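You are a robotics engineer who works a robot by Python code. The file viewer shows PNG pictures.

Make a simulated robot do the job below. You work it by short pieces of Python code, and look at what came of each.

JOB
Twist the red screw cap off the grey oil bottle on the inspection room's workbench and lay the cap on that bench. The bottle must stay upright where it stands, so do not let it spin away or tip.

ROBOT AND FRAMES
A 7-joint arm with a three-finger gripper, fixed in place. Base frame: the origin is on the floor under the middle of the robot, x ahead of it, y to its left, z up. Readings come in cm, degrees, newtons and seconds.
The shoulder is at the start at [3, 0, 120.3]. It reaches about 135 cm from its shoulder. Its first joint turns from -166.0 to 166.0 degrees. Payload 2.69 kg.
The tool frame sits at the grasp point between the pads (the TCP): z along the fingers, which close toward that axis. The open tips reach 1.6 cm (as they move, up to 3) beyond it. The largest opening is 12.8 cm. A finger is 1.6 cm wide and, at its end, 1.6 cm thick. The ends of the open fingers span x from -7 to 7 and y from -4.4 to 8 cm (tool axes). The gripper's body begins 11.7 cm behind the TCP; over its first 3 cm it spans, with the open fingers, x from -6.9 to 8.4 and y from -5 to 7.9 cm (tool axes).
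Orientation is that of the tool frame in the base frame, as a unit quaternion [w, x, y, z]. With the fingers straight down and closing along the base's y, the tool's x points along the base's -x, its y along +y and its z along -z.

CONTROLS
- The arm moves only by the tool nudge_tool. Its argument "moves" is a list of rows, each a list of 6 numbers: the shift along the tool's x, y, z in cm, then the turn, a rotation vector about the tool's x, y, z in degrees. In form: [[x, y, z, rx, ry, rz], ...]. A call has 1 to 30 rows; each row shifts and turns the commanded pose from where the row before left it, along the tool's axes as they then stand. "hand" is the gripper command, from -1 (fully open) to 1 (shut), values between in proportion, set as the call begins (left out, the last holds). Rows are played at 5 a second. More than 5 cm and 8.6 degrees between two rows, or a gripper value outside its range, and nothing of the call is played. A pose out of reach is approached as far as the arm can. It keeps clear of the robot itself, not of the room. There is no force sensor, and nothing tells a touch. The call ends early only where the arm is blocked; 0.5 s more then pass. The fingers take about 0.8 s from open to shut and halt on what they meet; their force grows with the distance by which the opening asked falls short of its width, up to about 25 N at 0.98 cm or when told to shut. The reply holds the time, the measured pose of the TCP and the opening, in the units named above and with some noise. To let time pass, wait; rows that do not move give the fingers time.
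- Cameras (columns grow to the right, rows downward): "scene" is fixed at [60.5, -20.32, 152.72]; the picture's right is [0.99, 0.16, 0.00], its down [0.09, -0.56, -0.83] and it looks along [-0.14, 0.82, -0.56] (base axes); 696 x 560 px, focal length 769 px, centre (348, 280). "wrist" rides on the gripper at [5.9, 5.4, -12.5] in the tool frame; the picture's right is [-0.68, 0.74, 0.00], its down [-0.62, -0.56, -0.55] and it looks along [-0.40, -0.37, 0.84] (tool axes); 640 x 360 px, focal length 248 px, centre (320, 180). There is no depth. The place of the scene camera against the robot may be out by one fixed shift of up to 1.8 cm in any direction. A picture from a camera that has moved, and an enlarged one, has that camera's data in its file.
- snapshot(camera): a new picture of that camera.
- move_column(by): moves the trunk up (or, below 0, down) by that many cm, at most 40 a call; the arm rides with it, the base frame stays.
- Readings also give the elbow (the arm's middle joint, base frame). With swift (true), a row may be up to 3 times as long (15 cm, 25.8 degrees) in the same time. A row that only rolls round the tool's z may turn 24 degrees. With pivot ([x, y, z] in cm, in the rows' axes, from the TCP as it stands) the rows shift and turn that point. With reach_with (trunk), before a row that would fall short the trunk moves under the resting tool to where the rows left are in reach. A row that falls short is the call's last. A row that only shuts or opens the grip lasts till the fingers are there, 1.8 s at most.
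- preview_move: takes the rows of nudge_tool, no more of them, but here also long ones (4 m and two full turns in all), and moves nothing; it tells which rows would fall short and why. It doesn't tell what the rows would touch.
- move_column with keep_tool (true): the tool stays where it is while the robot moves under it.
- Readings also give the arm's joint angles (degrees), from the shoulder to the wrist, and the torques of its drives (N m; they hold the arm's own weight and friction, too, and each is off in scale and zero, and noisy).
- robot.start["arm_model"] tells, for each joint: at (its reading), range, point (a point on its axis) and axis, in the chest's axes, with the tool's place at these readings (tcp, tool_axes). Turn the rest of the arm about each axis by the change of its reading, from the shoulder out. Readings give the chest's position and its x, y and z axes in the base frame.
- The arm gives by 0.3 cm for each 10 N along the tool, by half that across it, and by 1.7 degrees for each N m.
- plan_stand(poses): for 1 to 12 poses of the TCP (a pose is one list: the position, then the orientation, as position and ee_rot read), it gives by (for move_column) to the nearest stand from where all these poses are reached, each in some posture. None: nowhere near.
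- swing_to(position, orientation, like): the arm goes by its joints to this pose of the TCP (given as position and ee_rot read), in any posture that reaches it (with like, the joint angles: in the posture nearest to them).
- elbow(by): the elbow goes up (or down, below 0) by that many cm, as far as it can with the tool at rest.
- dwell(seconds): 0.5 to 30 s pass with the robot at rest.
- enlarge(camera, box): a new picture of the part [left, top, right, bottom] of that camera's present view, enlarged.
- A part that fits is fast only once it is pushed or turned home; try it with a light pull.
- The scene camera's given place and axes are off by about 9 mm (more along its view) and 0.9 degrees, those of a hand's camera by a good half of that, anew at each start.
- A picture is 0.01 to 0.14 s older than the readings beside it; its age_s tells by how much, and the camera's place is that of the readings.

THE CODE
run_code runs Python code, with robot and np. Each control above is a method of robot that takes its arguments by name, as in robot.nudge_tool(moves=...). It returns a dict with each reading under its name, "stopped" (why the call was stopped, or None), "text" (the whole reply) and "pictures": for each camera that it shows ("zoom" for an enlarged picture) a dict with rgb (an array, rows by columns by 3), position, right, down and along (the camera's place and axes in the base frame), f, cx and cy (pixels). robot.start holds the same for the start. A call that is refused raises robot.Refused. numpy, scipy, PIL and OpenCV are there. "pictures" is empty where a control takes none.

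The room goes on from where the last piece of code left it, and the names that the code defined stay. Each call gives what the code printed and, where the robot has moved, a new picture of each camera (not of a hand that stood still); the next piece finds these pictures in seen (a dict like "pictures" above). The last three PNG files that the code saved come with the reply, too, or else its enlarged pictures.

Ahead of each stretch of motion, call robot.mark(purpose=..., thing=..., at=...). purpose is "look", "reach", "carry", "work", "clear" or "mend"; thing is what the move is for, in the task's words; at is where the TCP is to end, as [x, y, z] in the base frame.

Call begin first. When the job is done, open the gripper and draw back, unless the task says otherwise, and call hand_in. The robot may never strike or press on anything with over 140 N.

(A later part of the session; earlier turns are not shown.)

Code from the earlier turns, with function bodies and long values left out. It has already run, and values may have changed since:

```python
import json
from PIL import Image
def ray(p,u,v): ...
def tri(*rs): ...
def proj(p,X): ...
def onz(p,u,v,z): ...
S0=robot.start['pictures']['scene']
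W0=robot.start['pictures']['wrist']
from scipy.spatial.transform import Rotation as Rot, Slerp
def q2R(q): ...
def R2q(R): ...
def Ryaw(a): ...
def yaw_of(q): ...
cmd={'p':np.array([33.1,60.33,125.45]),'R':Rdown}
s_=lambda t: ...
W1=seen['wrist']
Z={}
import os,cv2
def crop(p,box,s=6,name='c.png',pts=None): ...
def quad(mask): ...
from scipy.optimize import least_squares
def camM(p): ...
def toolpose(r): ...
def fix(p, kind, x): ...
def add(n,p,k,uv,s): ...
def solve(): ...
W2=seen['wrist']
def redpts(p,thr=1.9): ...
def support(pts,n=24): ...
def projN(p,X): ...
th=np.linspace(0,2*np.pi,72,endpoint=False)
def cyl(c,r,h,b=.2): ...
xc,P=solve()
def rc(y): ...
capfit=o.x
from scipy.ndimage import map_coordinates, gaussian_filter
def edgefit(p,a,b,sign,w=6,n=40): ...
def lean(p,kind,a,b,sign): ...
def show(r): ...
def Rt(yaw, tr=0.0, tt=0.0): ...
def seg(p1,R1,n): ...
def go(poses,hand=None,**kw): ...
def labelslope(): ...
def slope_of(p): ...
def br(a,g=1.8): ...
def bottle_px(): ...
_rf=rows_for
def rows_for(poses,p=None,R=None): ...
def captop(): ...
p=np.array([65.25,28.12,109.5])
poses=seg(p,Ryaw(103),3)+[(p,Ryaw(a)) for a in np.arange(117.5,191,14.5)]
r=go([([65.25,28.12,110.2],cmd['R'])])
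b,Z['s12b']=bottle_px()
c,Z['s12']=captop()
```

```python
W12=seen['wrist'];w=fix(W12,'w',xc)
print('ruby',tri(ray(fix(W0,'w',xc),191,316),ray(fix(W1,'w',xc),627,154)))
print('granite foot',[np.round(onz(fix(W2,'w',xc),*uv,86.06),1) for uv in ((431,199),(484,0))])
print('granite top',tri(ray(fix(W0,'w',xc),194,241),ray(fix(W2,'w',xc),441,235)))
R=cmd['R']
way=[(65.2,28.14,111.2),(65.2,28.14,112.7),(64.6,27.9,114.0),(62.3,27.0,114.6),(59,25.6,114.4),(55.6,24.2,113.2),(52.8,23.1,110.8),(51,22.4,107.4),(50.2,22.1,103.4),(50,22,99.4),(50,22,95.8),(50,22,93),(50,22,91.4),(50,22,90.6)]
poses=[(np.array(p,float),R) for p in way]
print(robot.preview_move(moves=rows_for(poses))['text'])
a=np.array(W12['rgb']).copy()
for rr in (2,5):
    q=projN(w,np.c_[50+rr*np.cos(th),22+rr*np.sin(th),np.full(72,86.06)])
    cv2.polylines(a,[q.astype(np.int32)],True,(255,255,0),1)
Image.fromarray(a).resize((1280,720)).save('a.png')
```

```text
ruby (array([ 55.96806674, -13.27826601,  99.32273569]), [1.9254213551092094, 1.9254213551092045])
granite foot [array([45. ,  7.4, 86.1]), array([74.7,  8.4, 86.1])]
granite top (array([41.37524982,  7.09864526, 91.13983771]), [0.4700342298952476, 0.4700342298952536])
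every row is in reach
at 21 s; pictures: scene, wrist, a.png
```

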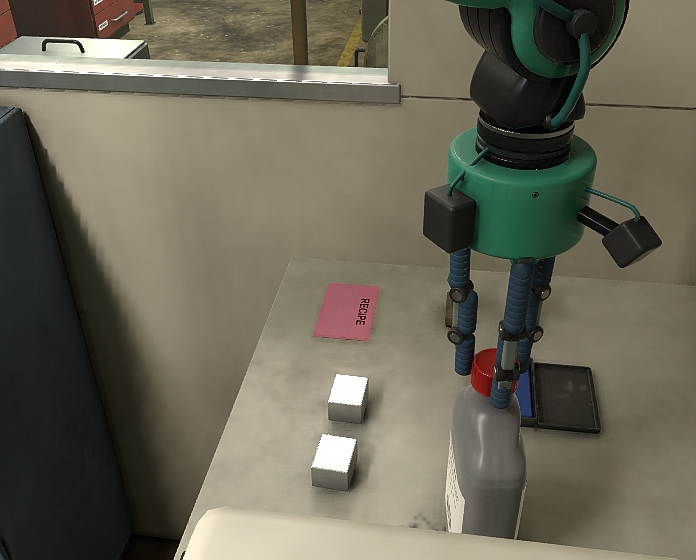

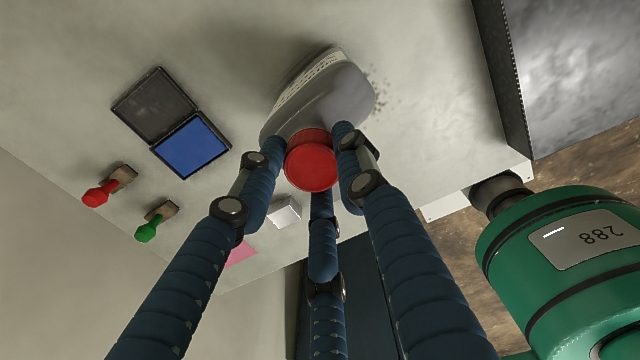

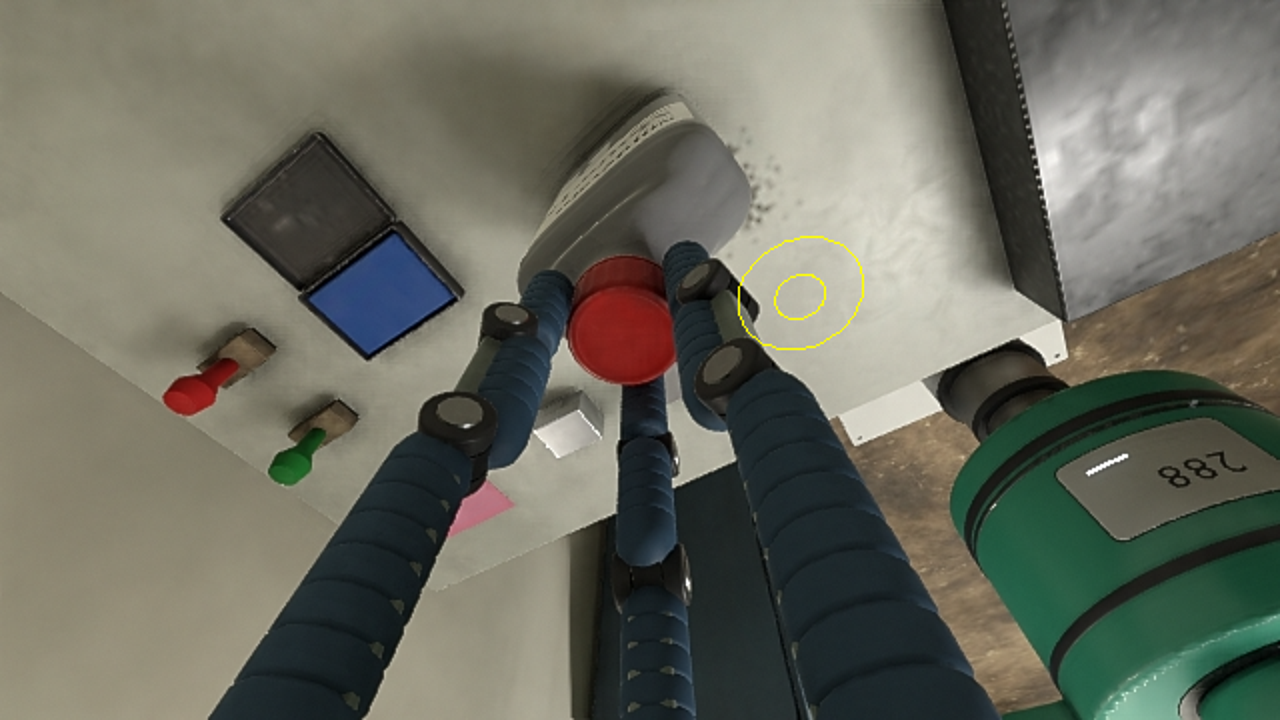

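```python
robot.mark(purpose='carry',thing='red screw cap',at=[50,22,89.4])
r=go(poses[:2])
b,Z['s13b']=bottle_px();print(b)
A=cv2.cvtColor(Z['s12b']['rgb'],cv2.COLOR_RGB2GRAY).astype(np.float32);B=cv2.cvtColor(Z['s13b']['rgb'],cv2.COLOR_RGB2GRAY).astype(np.float32)
m=cv2.matchTemplate(B[200:500,170:320],A[330:450,200:290],cv2.TM_CCOEFF_NORMED);_,sc,_,loc=cv2.minMaxLoc(m);sh=(loc[0]-30,loc[1]-130);print('bottle shift px',sh,sc)
c,Z['s13']=captop()
if r['stopped'] is None and max(abs(sh[0]),abs(sh[1]))<=3:
    r=go(poses[2:])
    Z['w14']=robot.enlarge(camera='wrist',box=[230,90,400,220])['pictures']['zoom']
```

```text
22.9 [65.12, 28.12, 112.77] tilt [ 0.12 -0.1 ] yaw -170.13 0.23 [-24.3, 8.6, 28.1, 89.1, 0.1, 53.9, -165.7] [-0.68, -25.49, -26.74, -20.64, 0.11, -0.3, 0.04] [0.0001, 0.0001, 1.0]
[263, 256]
bottle shift px (0, 0) 0.9313750863075256
25.8 [49.83, 22.02, 90.76] tilt [0. 0.] yaw -170.02 0.23 [-25.1, 4.6, 43.9, 105.9, 0.1, 25.5, -164.8] [-0.71, -21.61, -23.27, -11.77, 0.27, -0.19, 0.0] [-0.0001, 0.0, 1.0]
at 26 s; pictures: scene, wrist, 078_zoom.png, 079_zoom.png, 081_zoom.png
```

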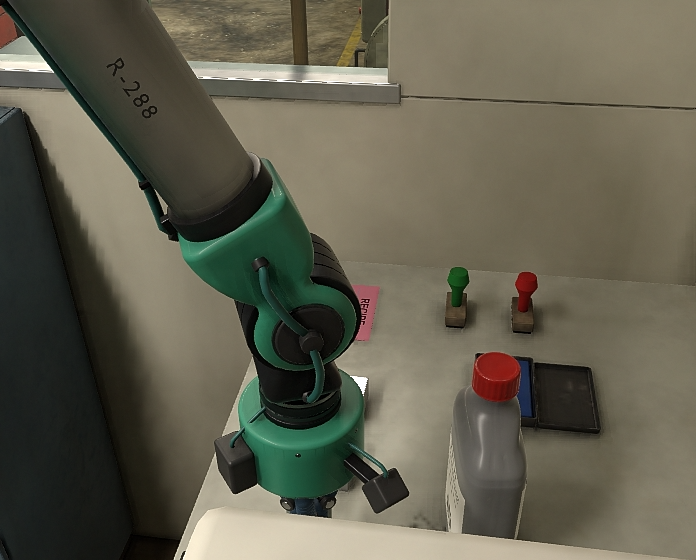

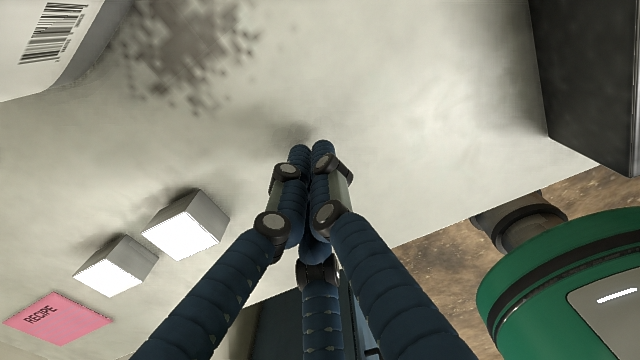

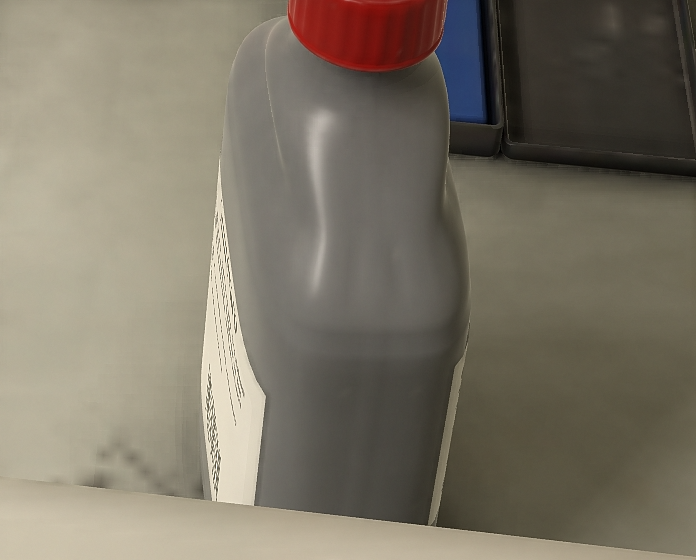

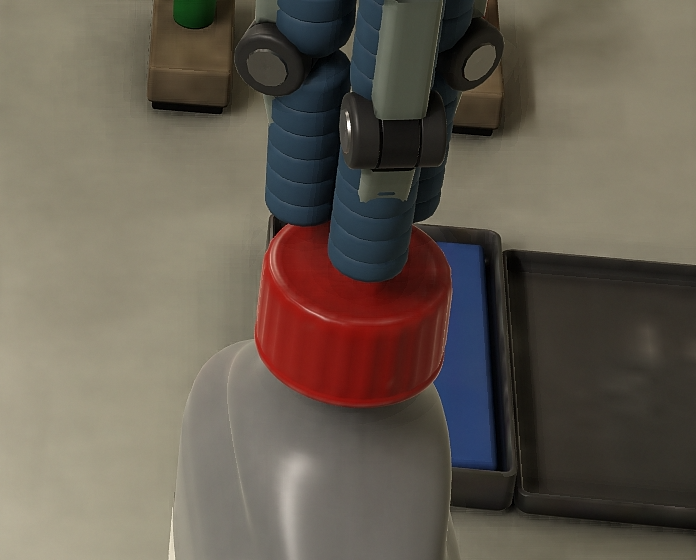

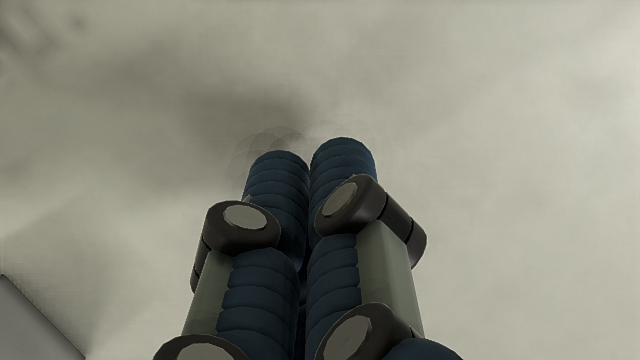

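```python
Z['s15']=robot.enlarge(camera='scene',box=[410,300,580,440])['pictures']['zoom']
Z['s15b']=robot.enlarge(camera='scene',box=[400,380,580,550])['pictures']['zoom']
Z['s15c']=robot.enlarge(camera='scene',box=[440,335,556,428])['pictures']['zoom']
for k in ('s7b','s8b','s9b','s10b','s11b','s12b','s13b','s15b'):
    A,B,e=edgefit(Z[k],(264,402),(254,498),-1);C,D,e=edgefit(Z[k],(451,378),(428,518),1)
    print(k,np.round(A,2),np.round(B,2),np.round(C,2),np.round(D,2))
def subedge(p,x0,x1,y0,y1):
    a=p['rgb'].astype(float);g=(a[...,0]-a[...,1])/(a[...,0]+a[...,1]+1)
    c=g[y0:y1,x0:x1].mean(1);d=np.abs(np.gradient(gaussian_filter(c,1)));k=np.argmax(d);s=slice(max(k-3,0),k+4)
    return round(y0+float((np.arange(len(d))[s]*d[s]).sum()/d[s].sum()),1)
for k in ('s2','s3','s4','s6','s7','s8','s9','s10','s11','s12','s13','s15'):
    print(k,'top',subedge(Z[k],335,345,175,240),'bottom',subedge(Z[k],305,315,370,430))
for k in ('s2','s15'):
    sp=support(redpts(Z[k]))+.5;q=fix(Z[k],'s',xc)
    o=least_squares(lambda y:support(projN(q,cyl([y[0],28.11,y[1]],capfit[3],capfit[4])))-sp,[65,108.4]);print(k,np.round(o.x,2),np.round(o.fun,0))
```

```text
s7b [263.71 401.97] [253.3  497.93] [451.51 378.09] [427.69 517.95]
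s8b [263.89 401.99] [253.49 497.95] [451.62 378.1 ] [427.82 517.97]
s9b [264.15 402.02] [253.7  497.97] [451.89 378.15] [428.02 518.  ]
s10b [264.36 402.04] [253.95 497.99] [452.04 378.17] [428.16 518.03]
s11b [265.08 402.11] [254.65 498.07] [452.72 378.28] [428.78 518.13]
s12b [264.82 402.09] [254.48 498.05] [452.43 378.24] [428.64 518.1 ]
s13b [265.2  402.13] [254.72 498.07] [452.86 378.31] [428.87 518.14]
s15b [265.21 402.13] [254.74 498.08] [452.86 378.31] [428.88 518.14]
s2 top 222.0 bottom 416.1
s3 top 220.9 bottom 415.8
s4 top 220.1 bottom 414.8
s6 top 220.0 bottom 409.9
s7 top 219.0 bottom 408.8
s8 top 217.5 bottom 407.9
s9 top 216.9 bottom 405.6
s10 top 211.2 bottom 399.9
s11 top 207.5 bottom 397.7
s12 top 192.9 bottom 383.8
s13 top 179.3 bottom 397.0
s15 top 208.3 bottom 397.0
s2 [ 64.98 108.31] [ 1. -1. -1.  0.  0.  0.  1.  0.  1.  1.  0. -1. -2.  1.  0.  1. -0.  1.
  1. -1. -1.  1.  1.  1.]
s15 [ 65.3  108.72] [ 1. -2. -1. -0.  0.  1.  1.  0.  1.  1.  0. -0. -1.  0.  0. -0. -1.  0.
  2.  1.  0. -1.  0.  0.]
at 26 s; pictures: 083_zoom.png, 084_zoom.png, 085_zoom.png
```

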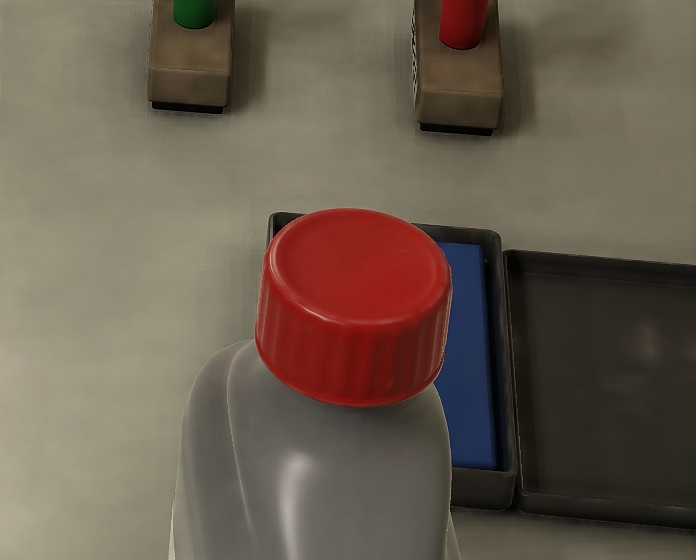

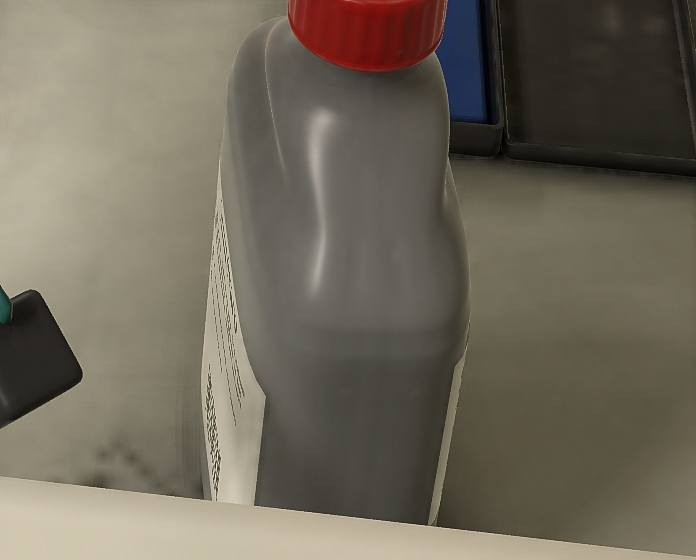

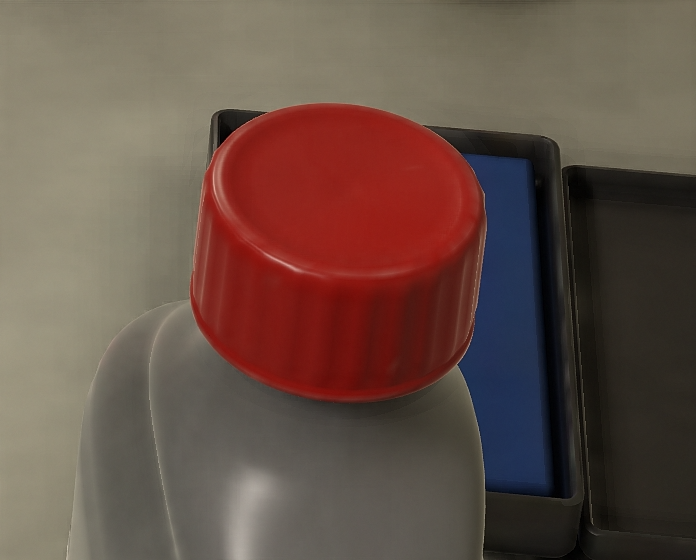

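```python
from scipy.interpolate import CubicSpline
robot.mark(purpose='mend',thing='red screw cap',at=[65.3,28.1,109.85])
way=np.array([(50,22,90.6),(50,22,96),(50.3,22.1,102),(51.5,22.6,108),(54.5,23.8,113),(59,25.6,116),(63,27.2,116),(65,28,114.6),(65.3,28.12,113.2)])
s=np.r_[0,np.cumsum(np.linalg.norm(np.diff(way,axis=0),axis=1))];cs=CubicSpline(s/s[-1],way)
n=29;t=np.linspace(0,1,n+1)[1:]
poses=[(cs(u),Ryaw(190-240*u)) for u in t]
print(robot.preview_move(moves=rows_for(poses))['text'])
r=go(poses,hand=0.0)
Z['w16']=robot.enlarge(camera='wrist',box=[210,50,430,220])['pictures']['zoom']
Z['s16']=robot.enlarge(camera='scene',box=[410,300,580,440])['pictures']['zoom']
sp=support(redpts(Z['w16']))+.5;q=fix(Z['w16'],'w',xc)
o=least_squares(lambda y:support(projN(q,cyl([y[0],y[1],108.72],capfit[3],capfit[4])))-sp,[65,28.1],loss='soft_l1');print(np.round(o.x,2),np.round(o.fun,0))
```

```text
every row is in reach
32.1 [65.32, 28.05, 113.25] tilt [-0.3  -0.11] yaw -50.41 6.43 [-24.3, 9.1, 27.3, 88.9, 0.0, 55.0, 74.6] [-0.73, -26.29, -26.73, -19.6, 0.05, -0.21, 0.04] [-0.0001, 0.0001, 1.0]
[65.15 28.12] [1. 1. 0. 0. 0. 0. 0. 0. 0. 2. 1. 0. 1. 0. 0. 0. 0. 1. 1. 1. 0. 0. 0. 1.]
at 32 s; pictures: scene, wrist, 088_zoom.png, 089_zoom.png
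```

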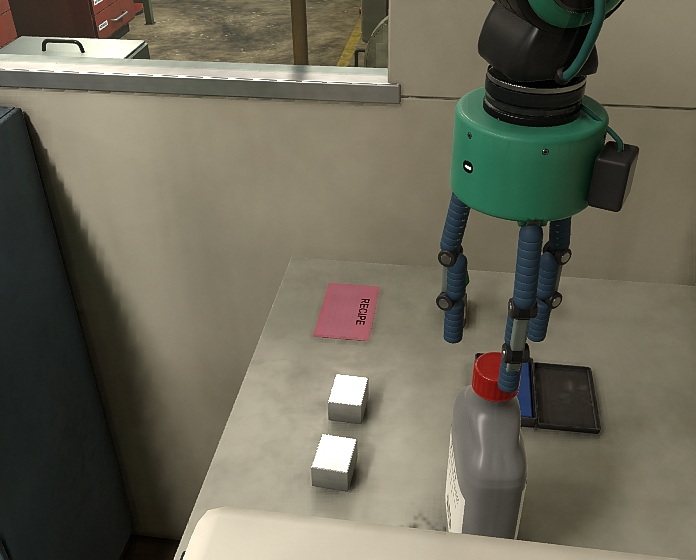

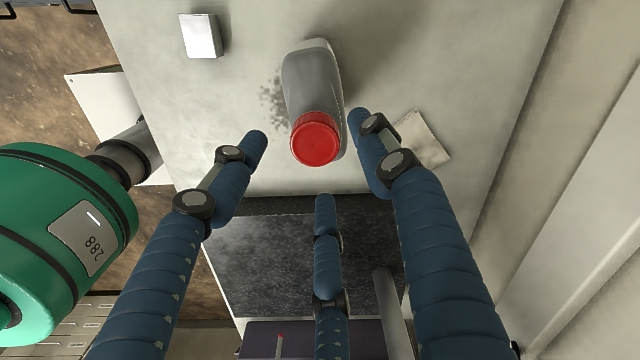

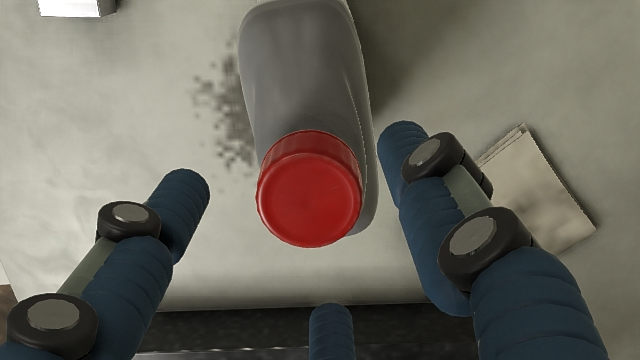

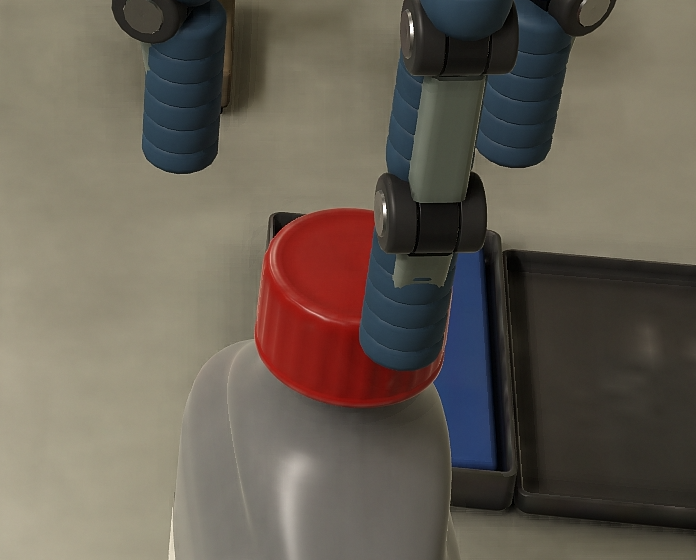

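```python
R=cmd['R']
r=go([([65.27,28.14,111.7],R),([65.27,28.14,110.5],R),([65.27,28.14,109.8],R)])
r=go([(cmd['p'],R)],hand=0.46)
def capz(k):
    Z[k]=robot.enlarge(camera='scene',box=[410,300,580,440])['pictures']['zoom']
    q=redpts(Z[k]);print(k,'cap top',subedge(Z[k],335,345,int(q[:,1].min())-8,int(q[:,1].min())+12),'left',q[:,0].min())
capz('s17')
robot.mark(purpose='work',thing='red screw cap',at=[65.27,28.14,109.85])
r=go([(cmd['p'],Ryaw(a)) for a in np.arange(-35,71,15)])
capz('s18')
Z['w18']=robot.enlarge(camera='wrist',box=[260,110,366,200])['pictures']['zoom']
```

```text
33.1 [65.16, 27.97, 109.73] tilt [-0.3  -0.11] yaw -50.31 6.43 [-24.2, 10.2, 28.8, 89.5, 0.0, 51.8, 74.4] [-0.5, -27.16, -27.04, -19.26, 0.11, -0.25, 0.06] [0.0001, 0.0001, 1.0]
34.4 [65.19, 27.97, 109.68] tilt [-0.1   0.05] yaw -50.16 3.92 [-24.2, 10.1, 28.9, 89.7, 0.0, 51.4, 74.3] [-0.23, -27.57, -26.78, -19.85, -0.23, 0.01, 0.0] [0.0001, 0.0002, 1.0]
s17 cap top 209.3 left 251.5
36.4 [65.21, 28.0, 109.71] tilt [-0.03 -0.16] yaw 70.05 3.88 [-24.3, 10.2, 28.8, 89.6, -0.2, 51.5, -45.6] [-1.28, -27.3, -28.26, -21.9, 0.04, -0.53, -0.02] [0.0003, 0.0001, 1.0]
s18 cap top 212.0 left 250.5
at 36 s; pictures: scene, wrist, 093_zoom.png, 095_zoom.png, 096_zoom.png
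```

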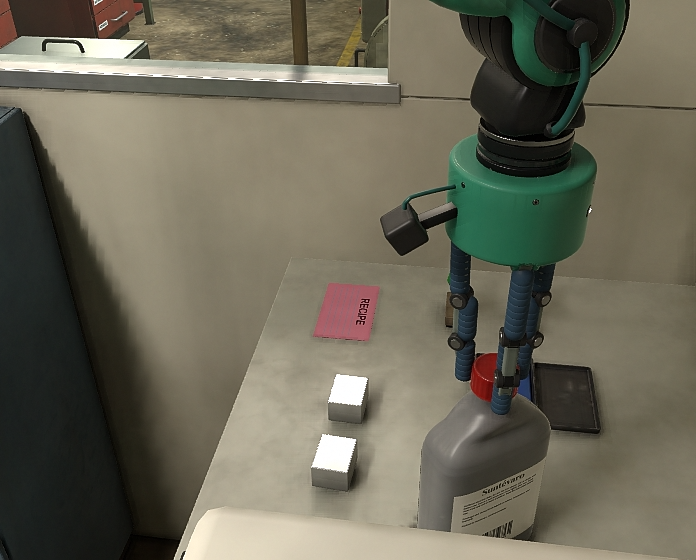

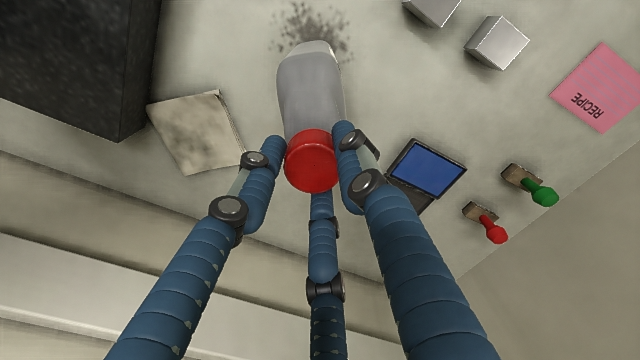

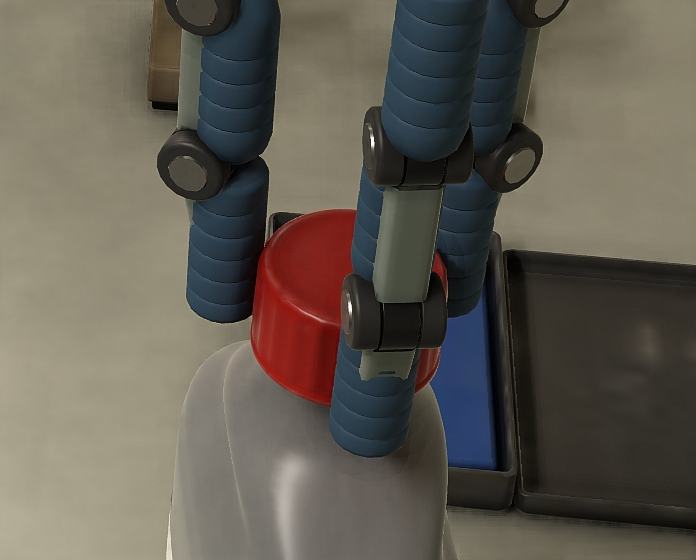

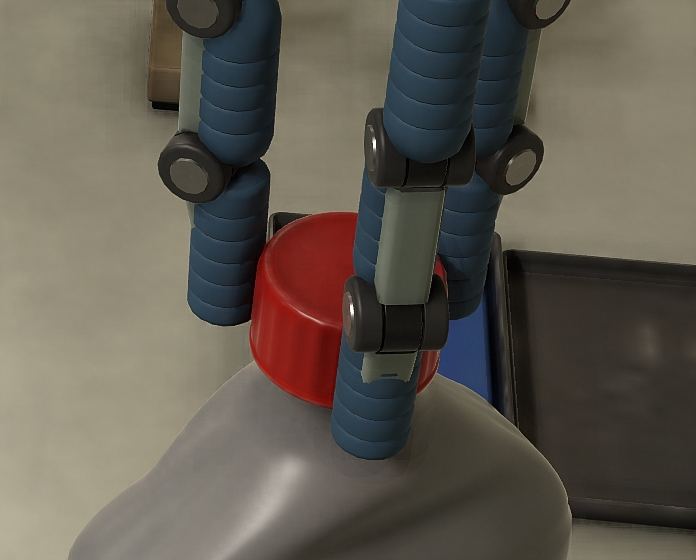

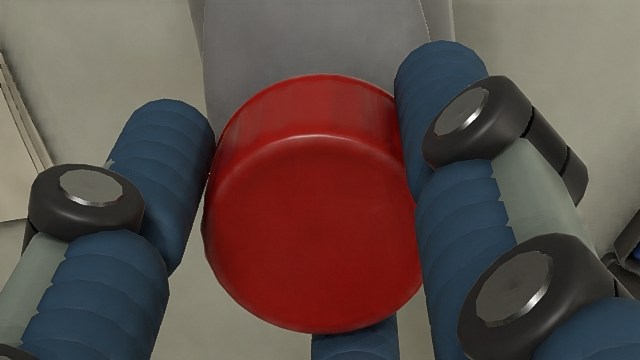

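```python
def bmask(p):
    a=gaussian_filter(p['rgb'].astype(float),(1,1,0));return (a[...,2]/(a[...,1]+1)>0.955)&(a[...,0]/(a[...,1]+1)<1.15)&(a[...,0]/(a[...,1]+1)>0.9)
def bcent(p):
    m=bmask(p)[62:100,250:380];return round(float(np.nonzero(m)[1].mean()+250),1),int(m.sum())
W18=seen['wrist'];print('before',bcent(W18))
robot.mark(purpose='mend',thing='grey oil bottle',at=[65.27,28.14,109.8])
r=go([(cmd['p'],Ryaw(a)) for a in (62.5,55)])
W=robot.snapshot(camera='wrist')['pictures']['wrist'];print('after',bcent(W))
if abs(bcent(W)[0]-bcent(W18)[0])<4:
    r=go([(cmd['p'],Ryaw(a)) for a in np.linspace(55,-45,9)[1:]])
    W=robot.snapshot(camera='wrist')['pictures']['wrist'];print('after',bcent(W))
b,Z['s19b']=bottle_px();print(b)
capz('s19')
```

```text
before (304.0, 1772)
37.1 [65.18, 28.02, 109.7] tilt [ 0.21 -0.15] yaw 54.77 3.88 [-24.3, 10.0, 28.9, 89.7, -0.3, 51.3, -30.2] [-1.65, -28.09, -27.2, -19.81, 0.35, 0.07, 0.01] [0.0002, 0.0001, 1.0]
after (296.5, 1586)
[242, 220]
s19 cap top 215.6 left 252.5
at 37 s; pictures: scene, wrist, 100_zoom.png, 101_zoom.png
```

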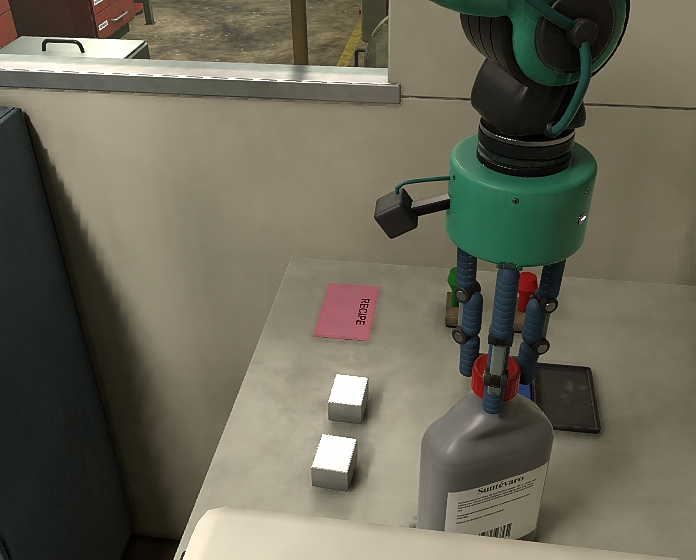

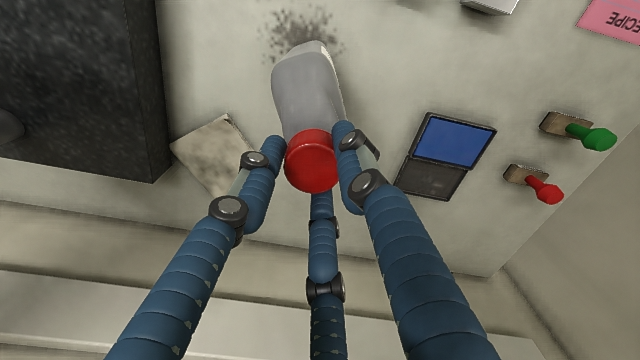

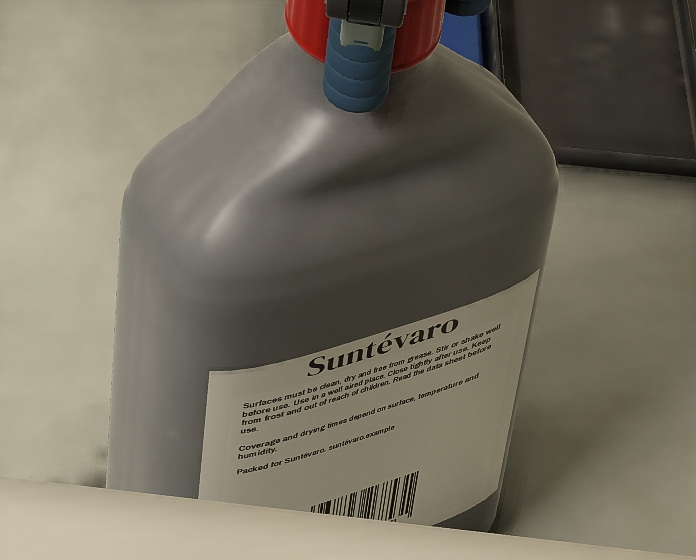

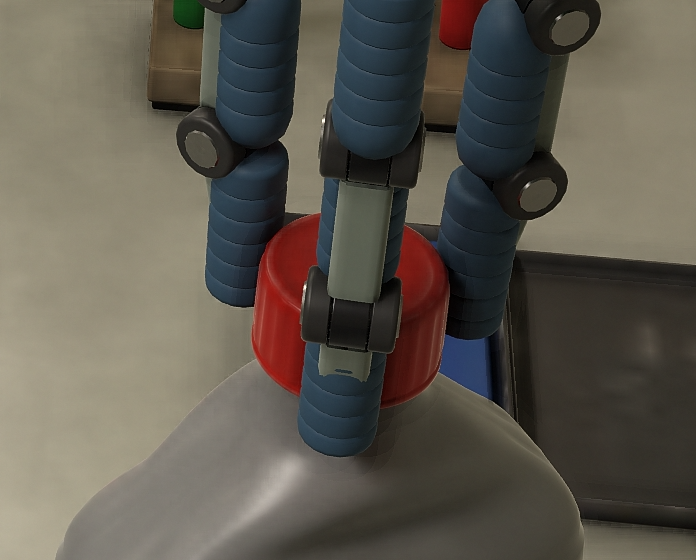

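```python
def bpt(c,yaw,b): return np.array([c[0],c[1],0])+Rot.from_euler('z',yaw,degrees=True).apply(b)
sb=fix(Z['s3b'],'s',xc);sf=fix(S0,'s',xc)
S18=None
import glob
print(sorted(glob.glob('pics/09*'))[:40])
def rl(y):
    a,b,z,y0,y19=y
    return np.r_[proj(sb,bpt((64.98,28.11),y0,[-a,-b,z]))-(226,385),proj(sb,bpt((64.98,28.11),y0,[a,-b,z]))-(412,378),proj(sb,bpt((65.25,28.05),y19,[-a,b,z]))-(209,371)]
o=least_squares(rl,[2.5,5,98,0,120]);print(np.round(o.x,2),np.round(o.fun,1));lab=o.x
print('s13 yaw',least_squares(lambda y:np.r_[proj(sb,bpt((65.28,y[1]),y[0],[-lab[0],-lab[1],lab[2]]))-(266,393)],[8,28.1]).x)
for nm,p in (('W9',None),('W18',W18),('now',W)):
    if p is not None: print(nm,bcent(p))
print('other corner',proj(sb,bpt((65.25,28.05),lab[4],[-lab[0],-lab[1],lab[2]])))
for y in (110,115,120,125,130): print(y,np.round(proj(sf,bpt((65.25,28.05),y,[-lab[0],lab[1],lab[2]])),1))
```

```text
['pics/090_scene.json', 'pics/090_scene.png', 'pics/090_wrist.json', 'pics/090_wrist.png', 'pics/093_zoom.json', 'pics/093_zoom.png', 'pics/095_zoom.json', 'pics/095_zoom.png', 'pics/096_zoom.json', 'pics/096_zoom.png', 'pics/097_scene.json', 'pics/097_scene.png', 'pics/097_wrist.json', 'pics/097_wrist.png', 'pics/099_wrist.json', 'pics/099_wrist.png']
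[ 2.78  1.07 93.65 11.48 37.18] [-4.8  3.4  4.8  1.  10.3 -3.1]
s13 yaw [37.36539358 29.05644483]
W18 (304.0, 1772)
now (296.5, 1586)
other corner [263.55802899 421.40114205]
110 [480.9 513.7]
115 [483.8 514. ]
120 [486.7 514.1]
125 [489.5 513.9]
130 [492.3 513.6]
at 37 s; pictures: none, as the robot has not moved
```

```python
def shift(k0,k1,box,m=40):
    A=cv2.cvtColor(Z[k0]['rgb'],cv2.COLOR_RGB2GRAY).astype(np.float32);B=cv2.cvtColor(Z[k1]['rgb'],cv2.COLOR_RGB2GRAY).astype(np.float32)
    x0,y0,x1,y1=box
    mm=cv2.matchTemplate(B[y0-m:y1+m,x0-m:x1+m],A[y0:y1,x0:x1],cv2.TM_CCOEFF_NORMED);_,sc,_,(i,j)=cv2.minMaxLoc(mm)
    def par(a,b,c): return 0.5*(a-c)/(a-2*b+c)
    try: dx=par(*mm[j,i-1:i+2]);dy=par(*mm[j-1:j+2,i])
    except Exception: dx=dy=0
    return round(float(i-m+dx),1),round(float(j-m+dy),1),round(sc,2)
def look(k):
    Z[k+'b']=robot.enlarge(camera='scene',box=[400,380,580,550])['pictures']['zoom']
    Z[k]=robot.enlarge(camera='scene',box=[410,300,580,440])['pictures']['zoom']
    q=redpts(Z[k]);print(k,'red bbox',q.min(0),q.max(0))
r=go([([65.33,28.2,110.2],cmd['R'])])
look('s20');print('label',shift('s19b','s20b',(240,320,470,440)),'cap',shift('s19','s20',(245,225,300,390),25),'finger',shift('s19','s20',(310,280,395,390),25))
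```

```text
37.7 [65.23, 27.92, 109.85] tilt [ 0.11 -0.2 ] yaw 54.87 3.88 [-24.3, 10.1, 28.8, 89.6, -0.1, 51.6, -30.4] [-0.27, -30.15, -30.89, -23.91, 0.3, -0.12, -0.06] [0.0003, 0.0001, 1.0]
s20 red bbox [249.5 205.5] [316.5 385.5]
label (-3.0, -7.6, 0.83) cap (-2.4, -9.4, 0.97) finger (-3.8, -9.9, 0.97)
at 38 s; pictures: scene, wrist, 104_zoom.png, 105_zoom.png
```

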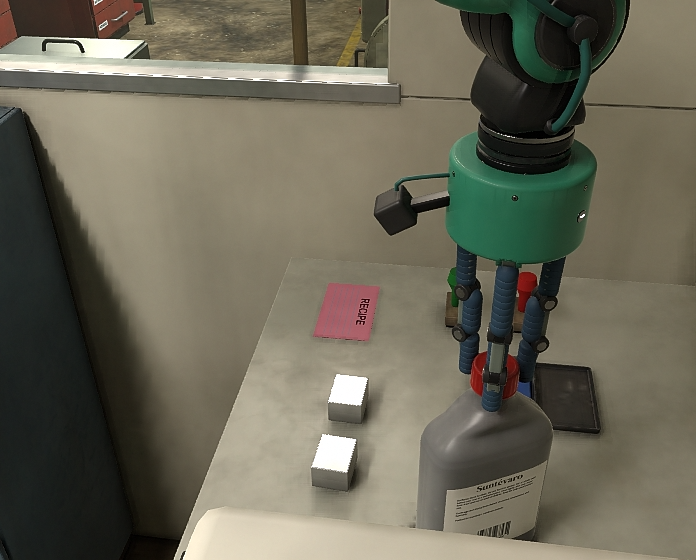

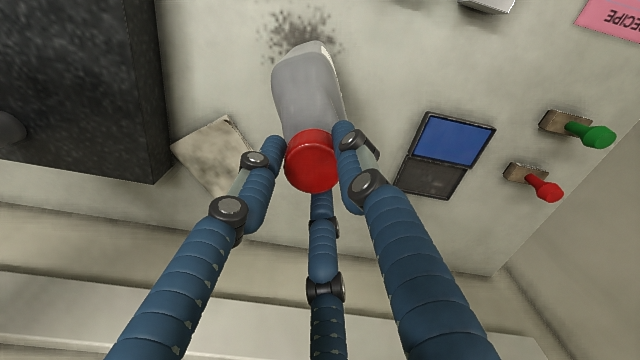

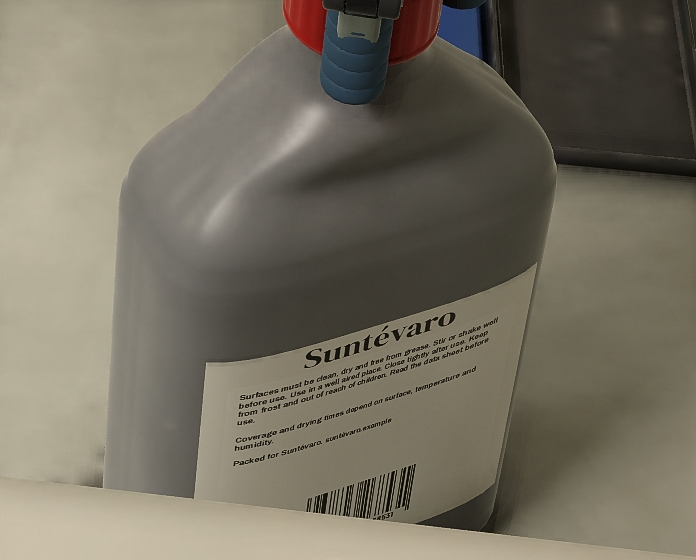

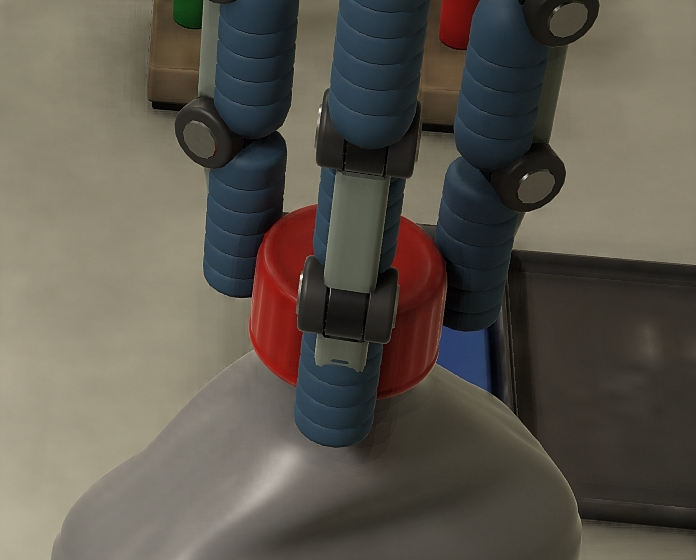

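```python
fs=sorted(glob.glob('pics/*_wrist.json'))
def loadpic(f):
    j=json.load(open(f));j={k:(np.array(v) if isinstance(v,list) else v) for k,v in j.items()};j['rgb']=np.array(Image.open(f.replace('.json','.png')).convert('RGB'));return j
for f in fs:
    j=loadpic(f)
    if 'position' in j and abs(j['position'][2]-122.1)<.6 and j['position'][1]>34: print(f,j['position'],bcent(j))
print('now',bcent(seen['wrist']))
poses=seg([65.13,28.3,110.25],Ryaw(31),3)
poses+=[(poses[-1][0],Ryaw(a)) for a in (19,7,-5,-17,-29,-40,-49,-55)]
r=go(poses)
look('s21');print('edges',bottle_px()[0],'rel',bcent(robot.snapshot(camera='wrist')['pictures']['wrist']))
```

```text
code27:4: RuntimeWarning: Mean of empty slice.
  m=bmask(p)[62:100,250:380];return round(float(np.nonzero(m)[1].mean()+250),1),int(m.sum())
numpy/_core/_methods.py:144: RuntimeWarning: invalid value encountered in scalar divide
  ret = ret.dtype.type(ret / rcount)
pics/061_wrist.json [ 65.89  36.19 121.97] (nan, 0)
now (295.8, 1530)
40.4 [65.02, 28.2, 110.02] tilt [0.15 0.05] yaw -55.38 3.88 [-24.4, 9.7, 28.9, 89.8, 0.0, 51.4, 79.8] [-0.66, -30.74, -30.87, -25.33, 0.25, -0.27, 0.05] [0.0002, 0.0001, 1.0]
s21 red bbox [247.5 193.5] [337.5 385.5]
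edges [258, 252] rel (nan, 0)
at 40 s; pictures: scene, wrist, 108_zoom.png, 109_zoom.png, 110_zoom.png
```

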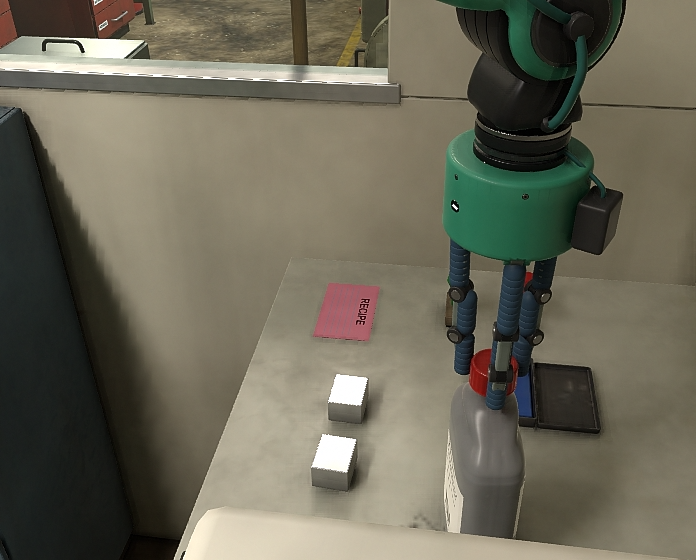

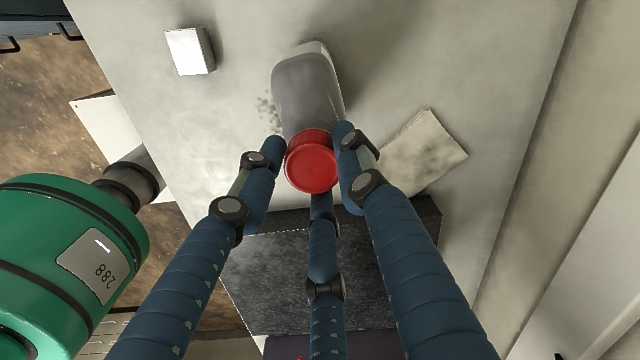

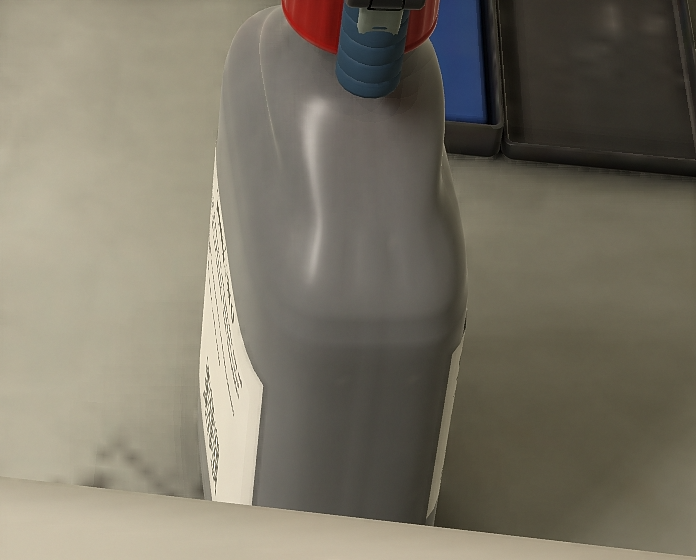

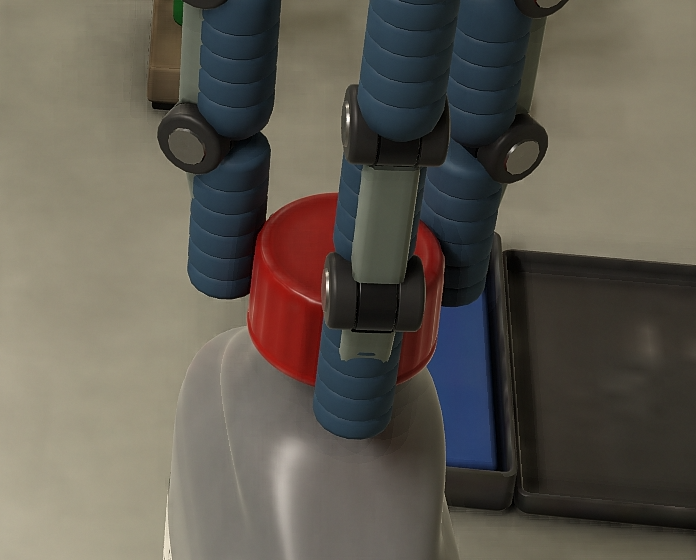

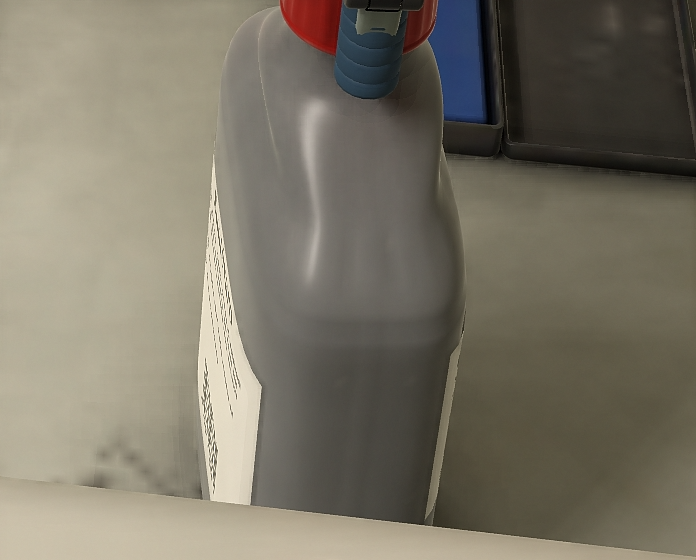

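```python
r=go([(cmd['p'],Ryaw(-60)),(cmd['p'],Ryaw(-64))]+[([65.12,28.3,109.7],Ryaw(-64)),([65.09,28.29,109.1],Ryaw(-64))])
b0=bottle_px()[0];print('edges',b0)
look('s22')
robot.mark(purpose='work',thing='red screw cap',at=[65.0,28.15,109.7])
r=go([(cmd['p'],Ryaw(a)) for a in (-58,-51,-44)])
b1=bottle_px()[0];print('edges',b1)
look('s23')
```

```text
41.9 [65.18, 28.14, 109.81] tilt [-0.35  0.09] yaw -64.11 3.88 [-24.3, 10.3, 28.8, 89.4, 0.2, 51.7, 88.3] [-0.6, -21.88, -22.79, -16.68, 0.51, -1.19, 0.04] [-0.0002, -0.0001, 1.0]
edges [224, 218]
s22 red bbox [245.5 209.5] [313.5 390.5]
42.9 [65.04, 28.27, 109.69] tilt [0.15 0.06] yaw -44.41 3.91 [-24.5, 10.0, 29.0, 89.7, 0.0, 51.2, 68.8] [-0.08, -20.79, -21.7, -13.38, -0.15, 0.0, -0.04] [-0.0003, 0.0, 1.0]
edges [267, 261]
s23 red bbox [247.5 204.5] [363.5 401.5]
at 43 s; pictures: scene, wrist, 118_zoom.png, 119_zoom.png, 120_zoom.png
```

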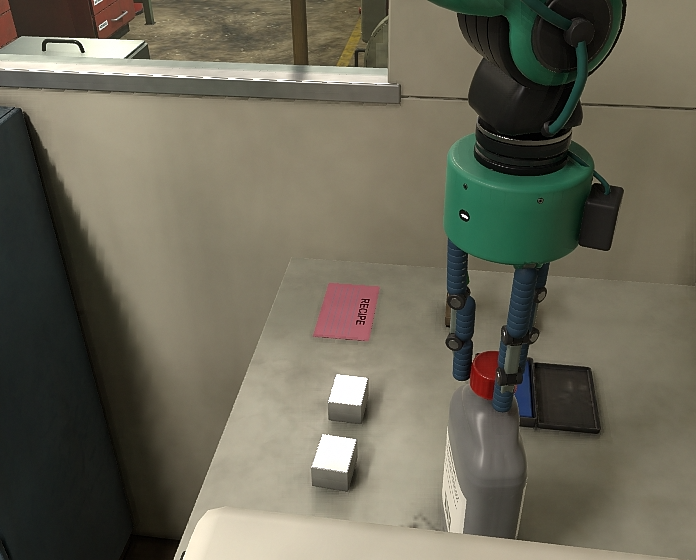

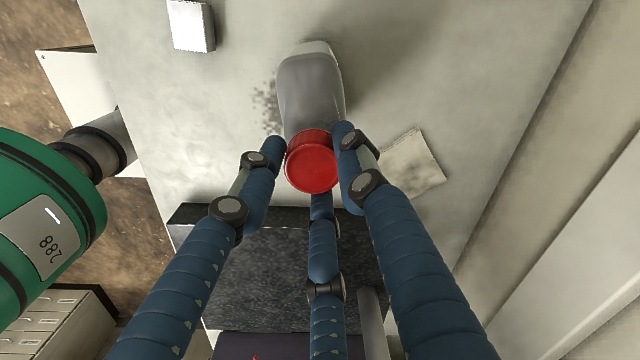

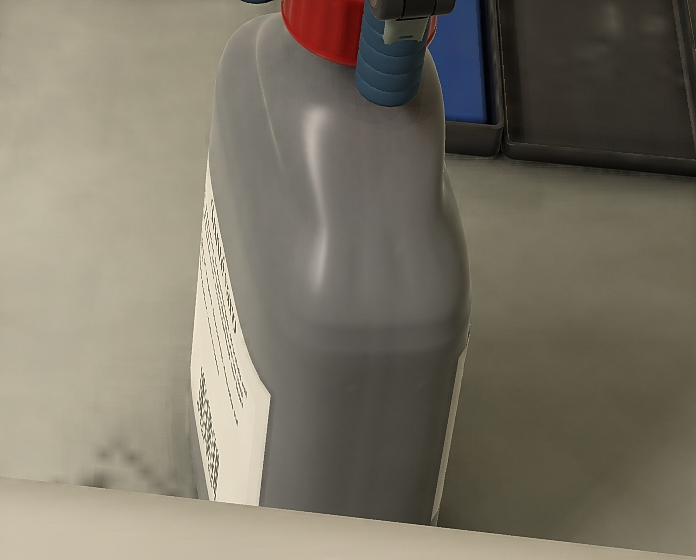

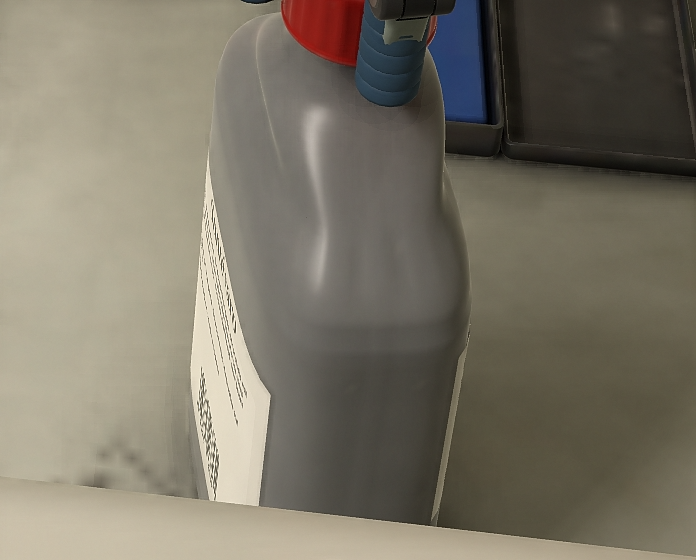

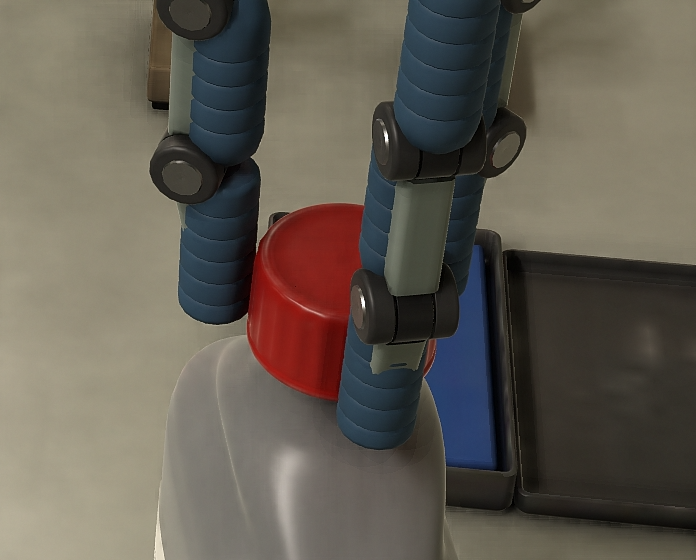

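```python
print(lean(Z['s23b'],'s',(269,405),(259,498),-1))
r=go([([65.18,28.33,109.75],cmd['R']),([65.2,28.35,110.15],cmd['R'])])
look('s24');print('label',shift('s23b','s24b',(200,330,300,450)),'cap',shift('s23','s24',(245,215,335,390),25),'finger',shift('s23','s24',(350,270,450,350),25))
```

```text
(array([269.7, 405.1]), array([259.4, 498. ]), np.float64(0.06), array([ 0.998, -0.058, -0.002]), 'lean+x deg', 0.13)
43.9 [65.29, 28.34, 110.25] tilt [0. 0.] yaw -44.16 3.91 [-24.5, 9.9, 28.7, 89.5, 0.0, 51.8, 68.6] [-0.71, -27.01, -26.87, -20.55, 0.13, -0.12, -0.02] [0.0002, 0.0001, 1.0]
s24 red bbox [251.5 182.5] [369.5 380.5]
label (-1.9, -3.5, 0.86) cap (4.0, -21.6, 0.92) finger (7.1, -22.8, 0.97)
at 44 s; pictures: scene, wrist, 123_zoom.png, 124_zoom.png
```

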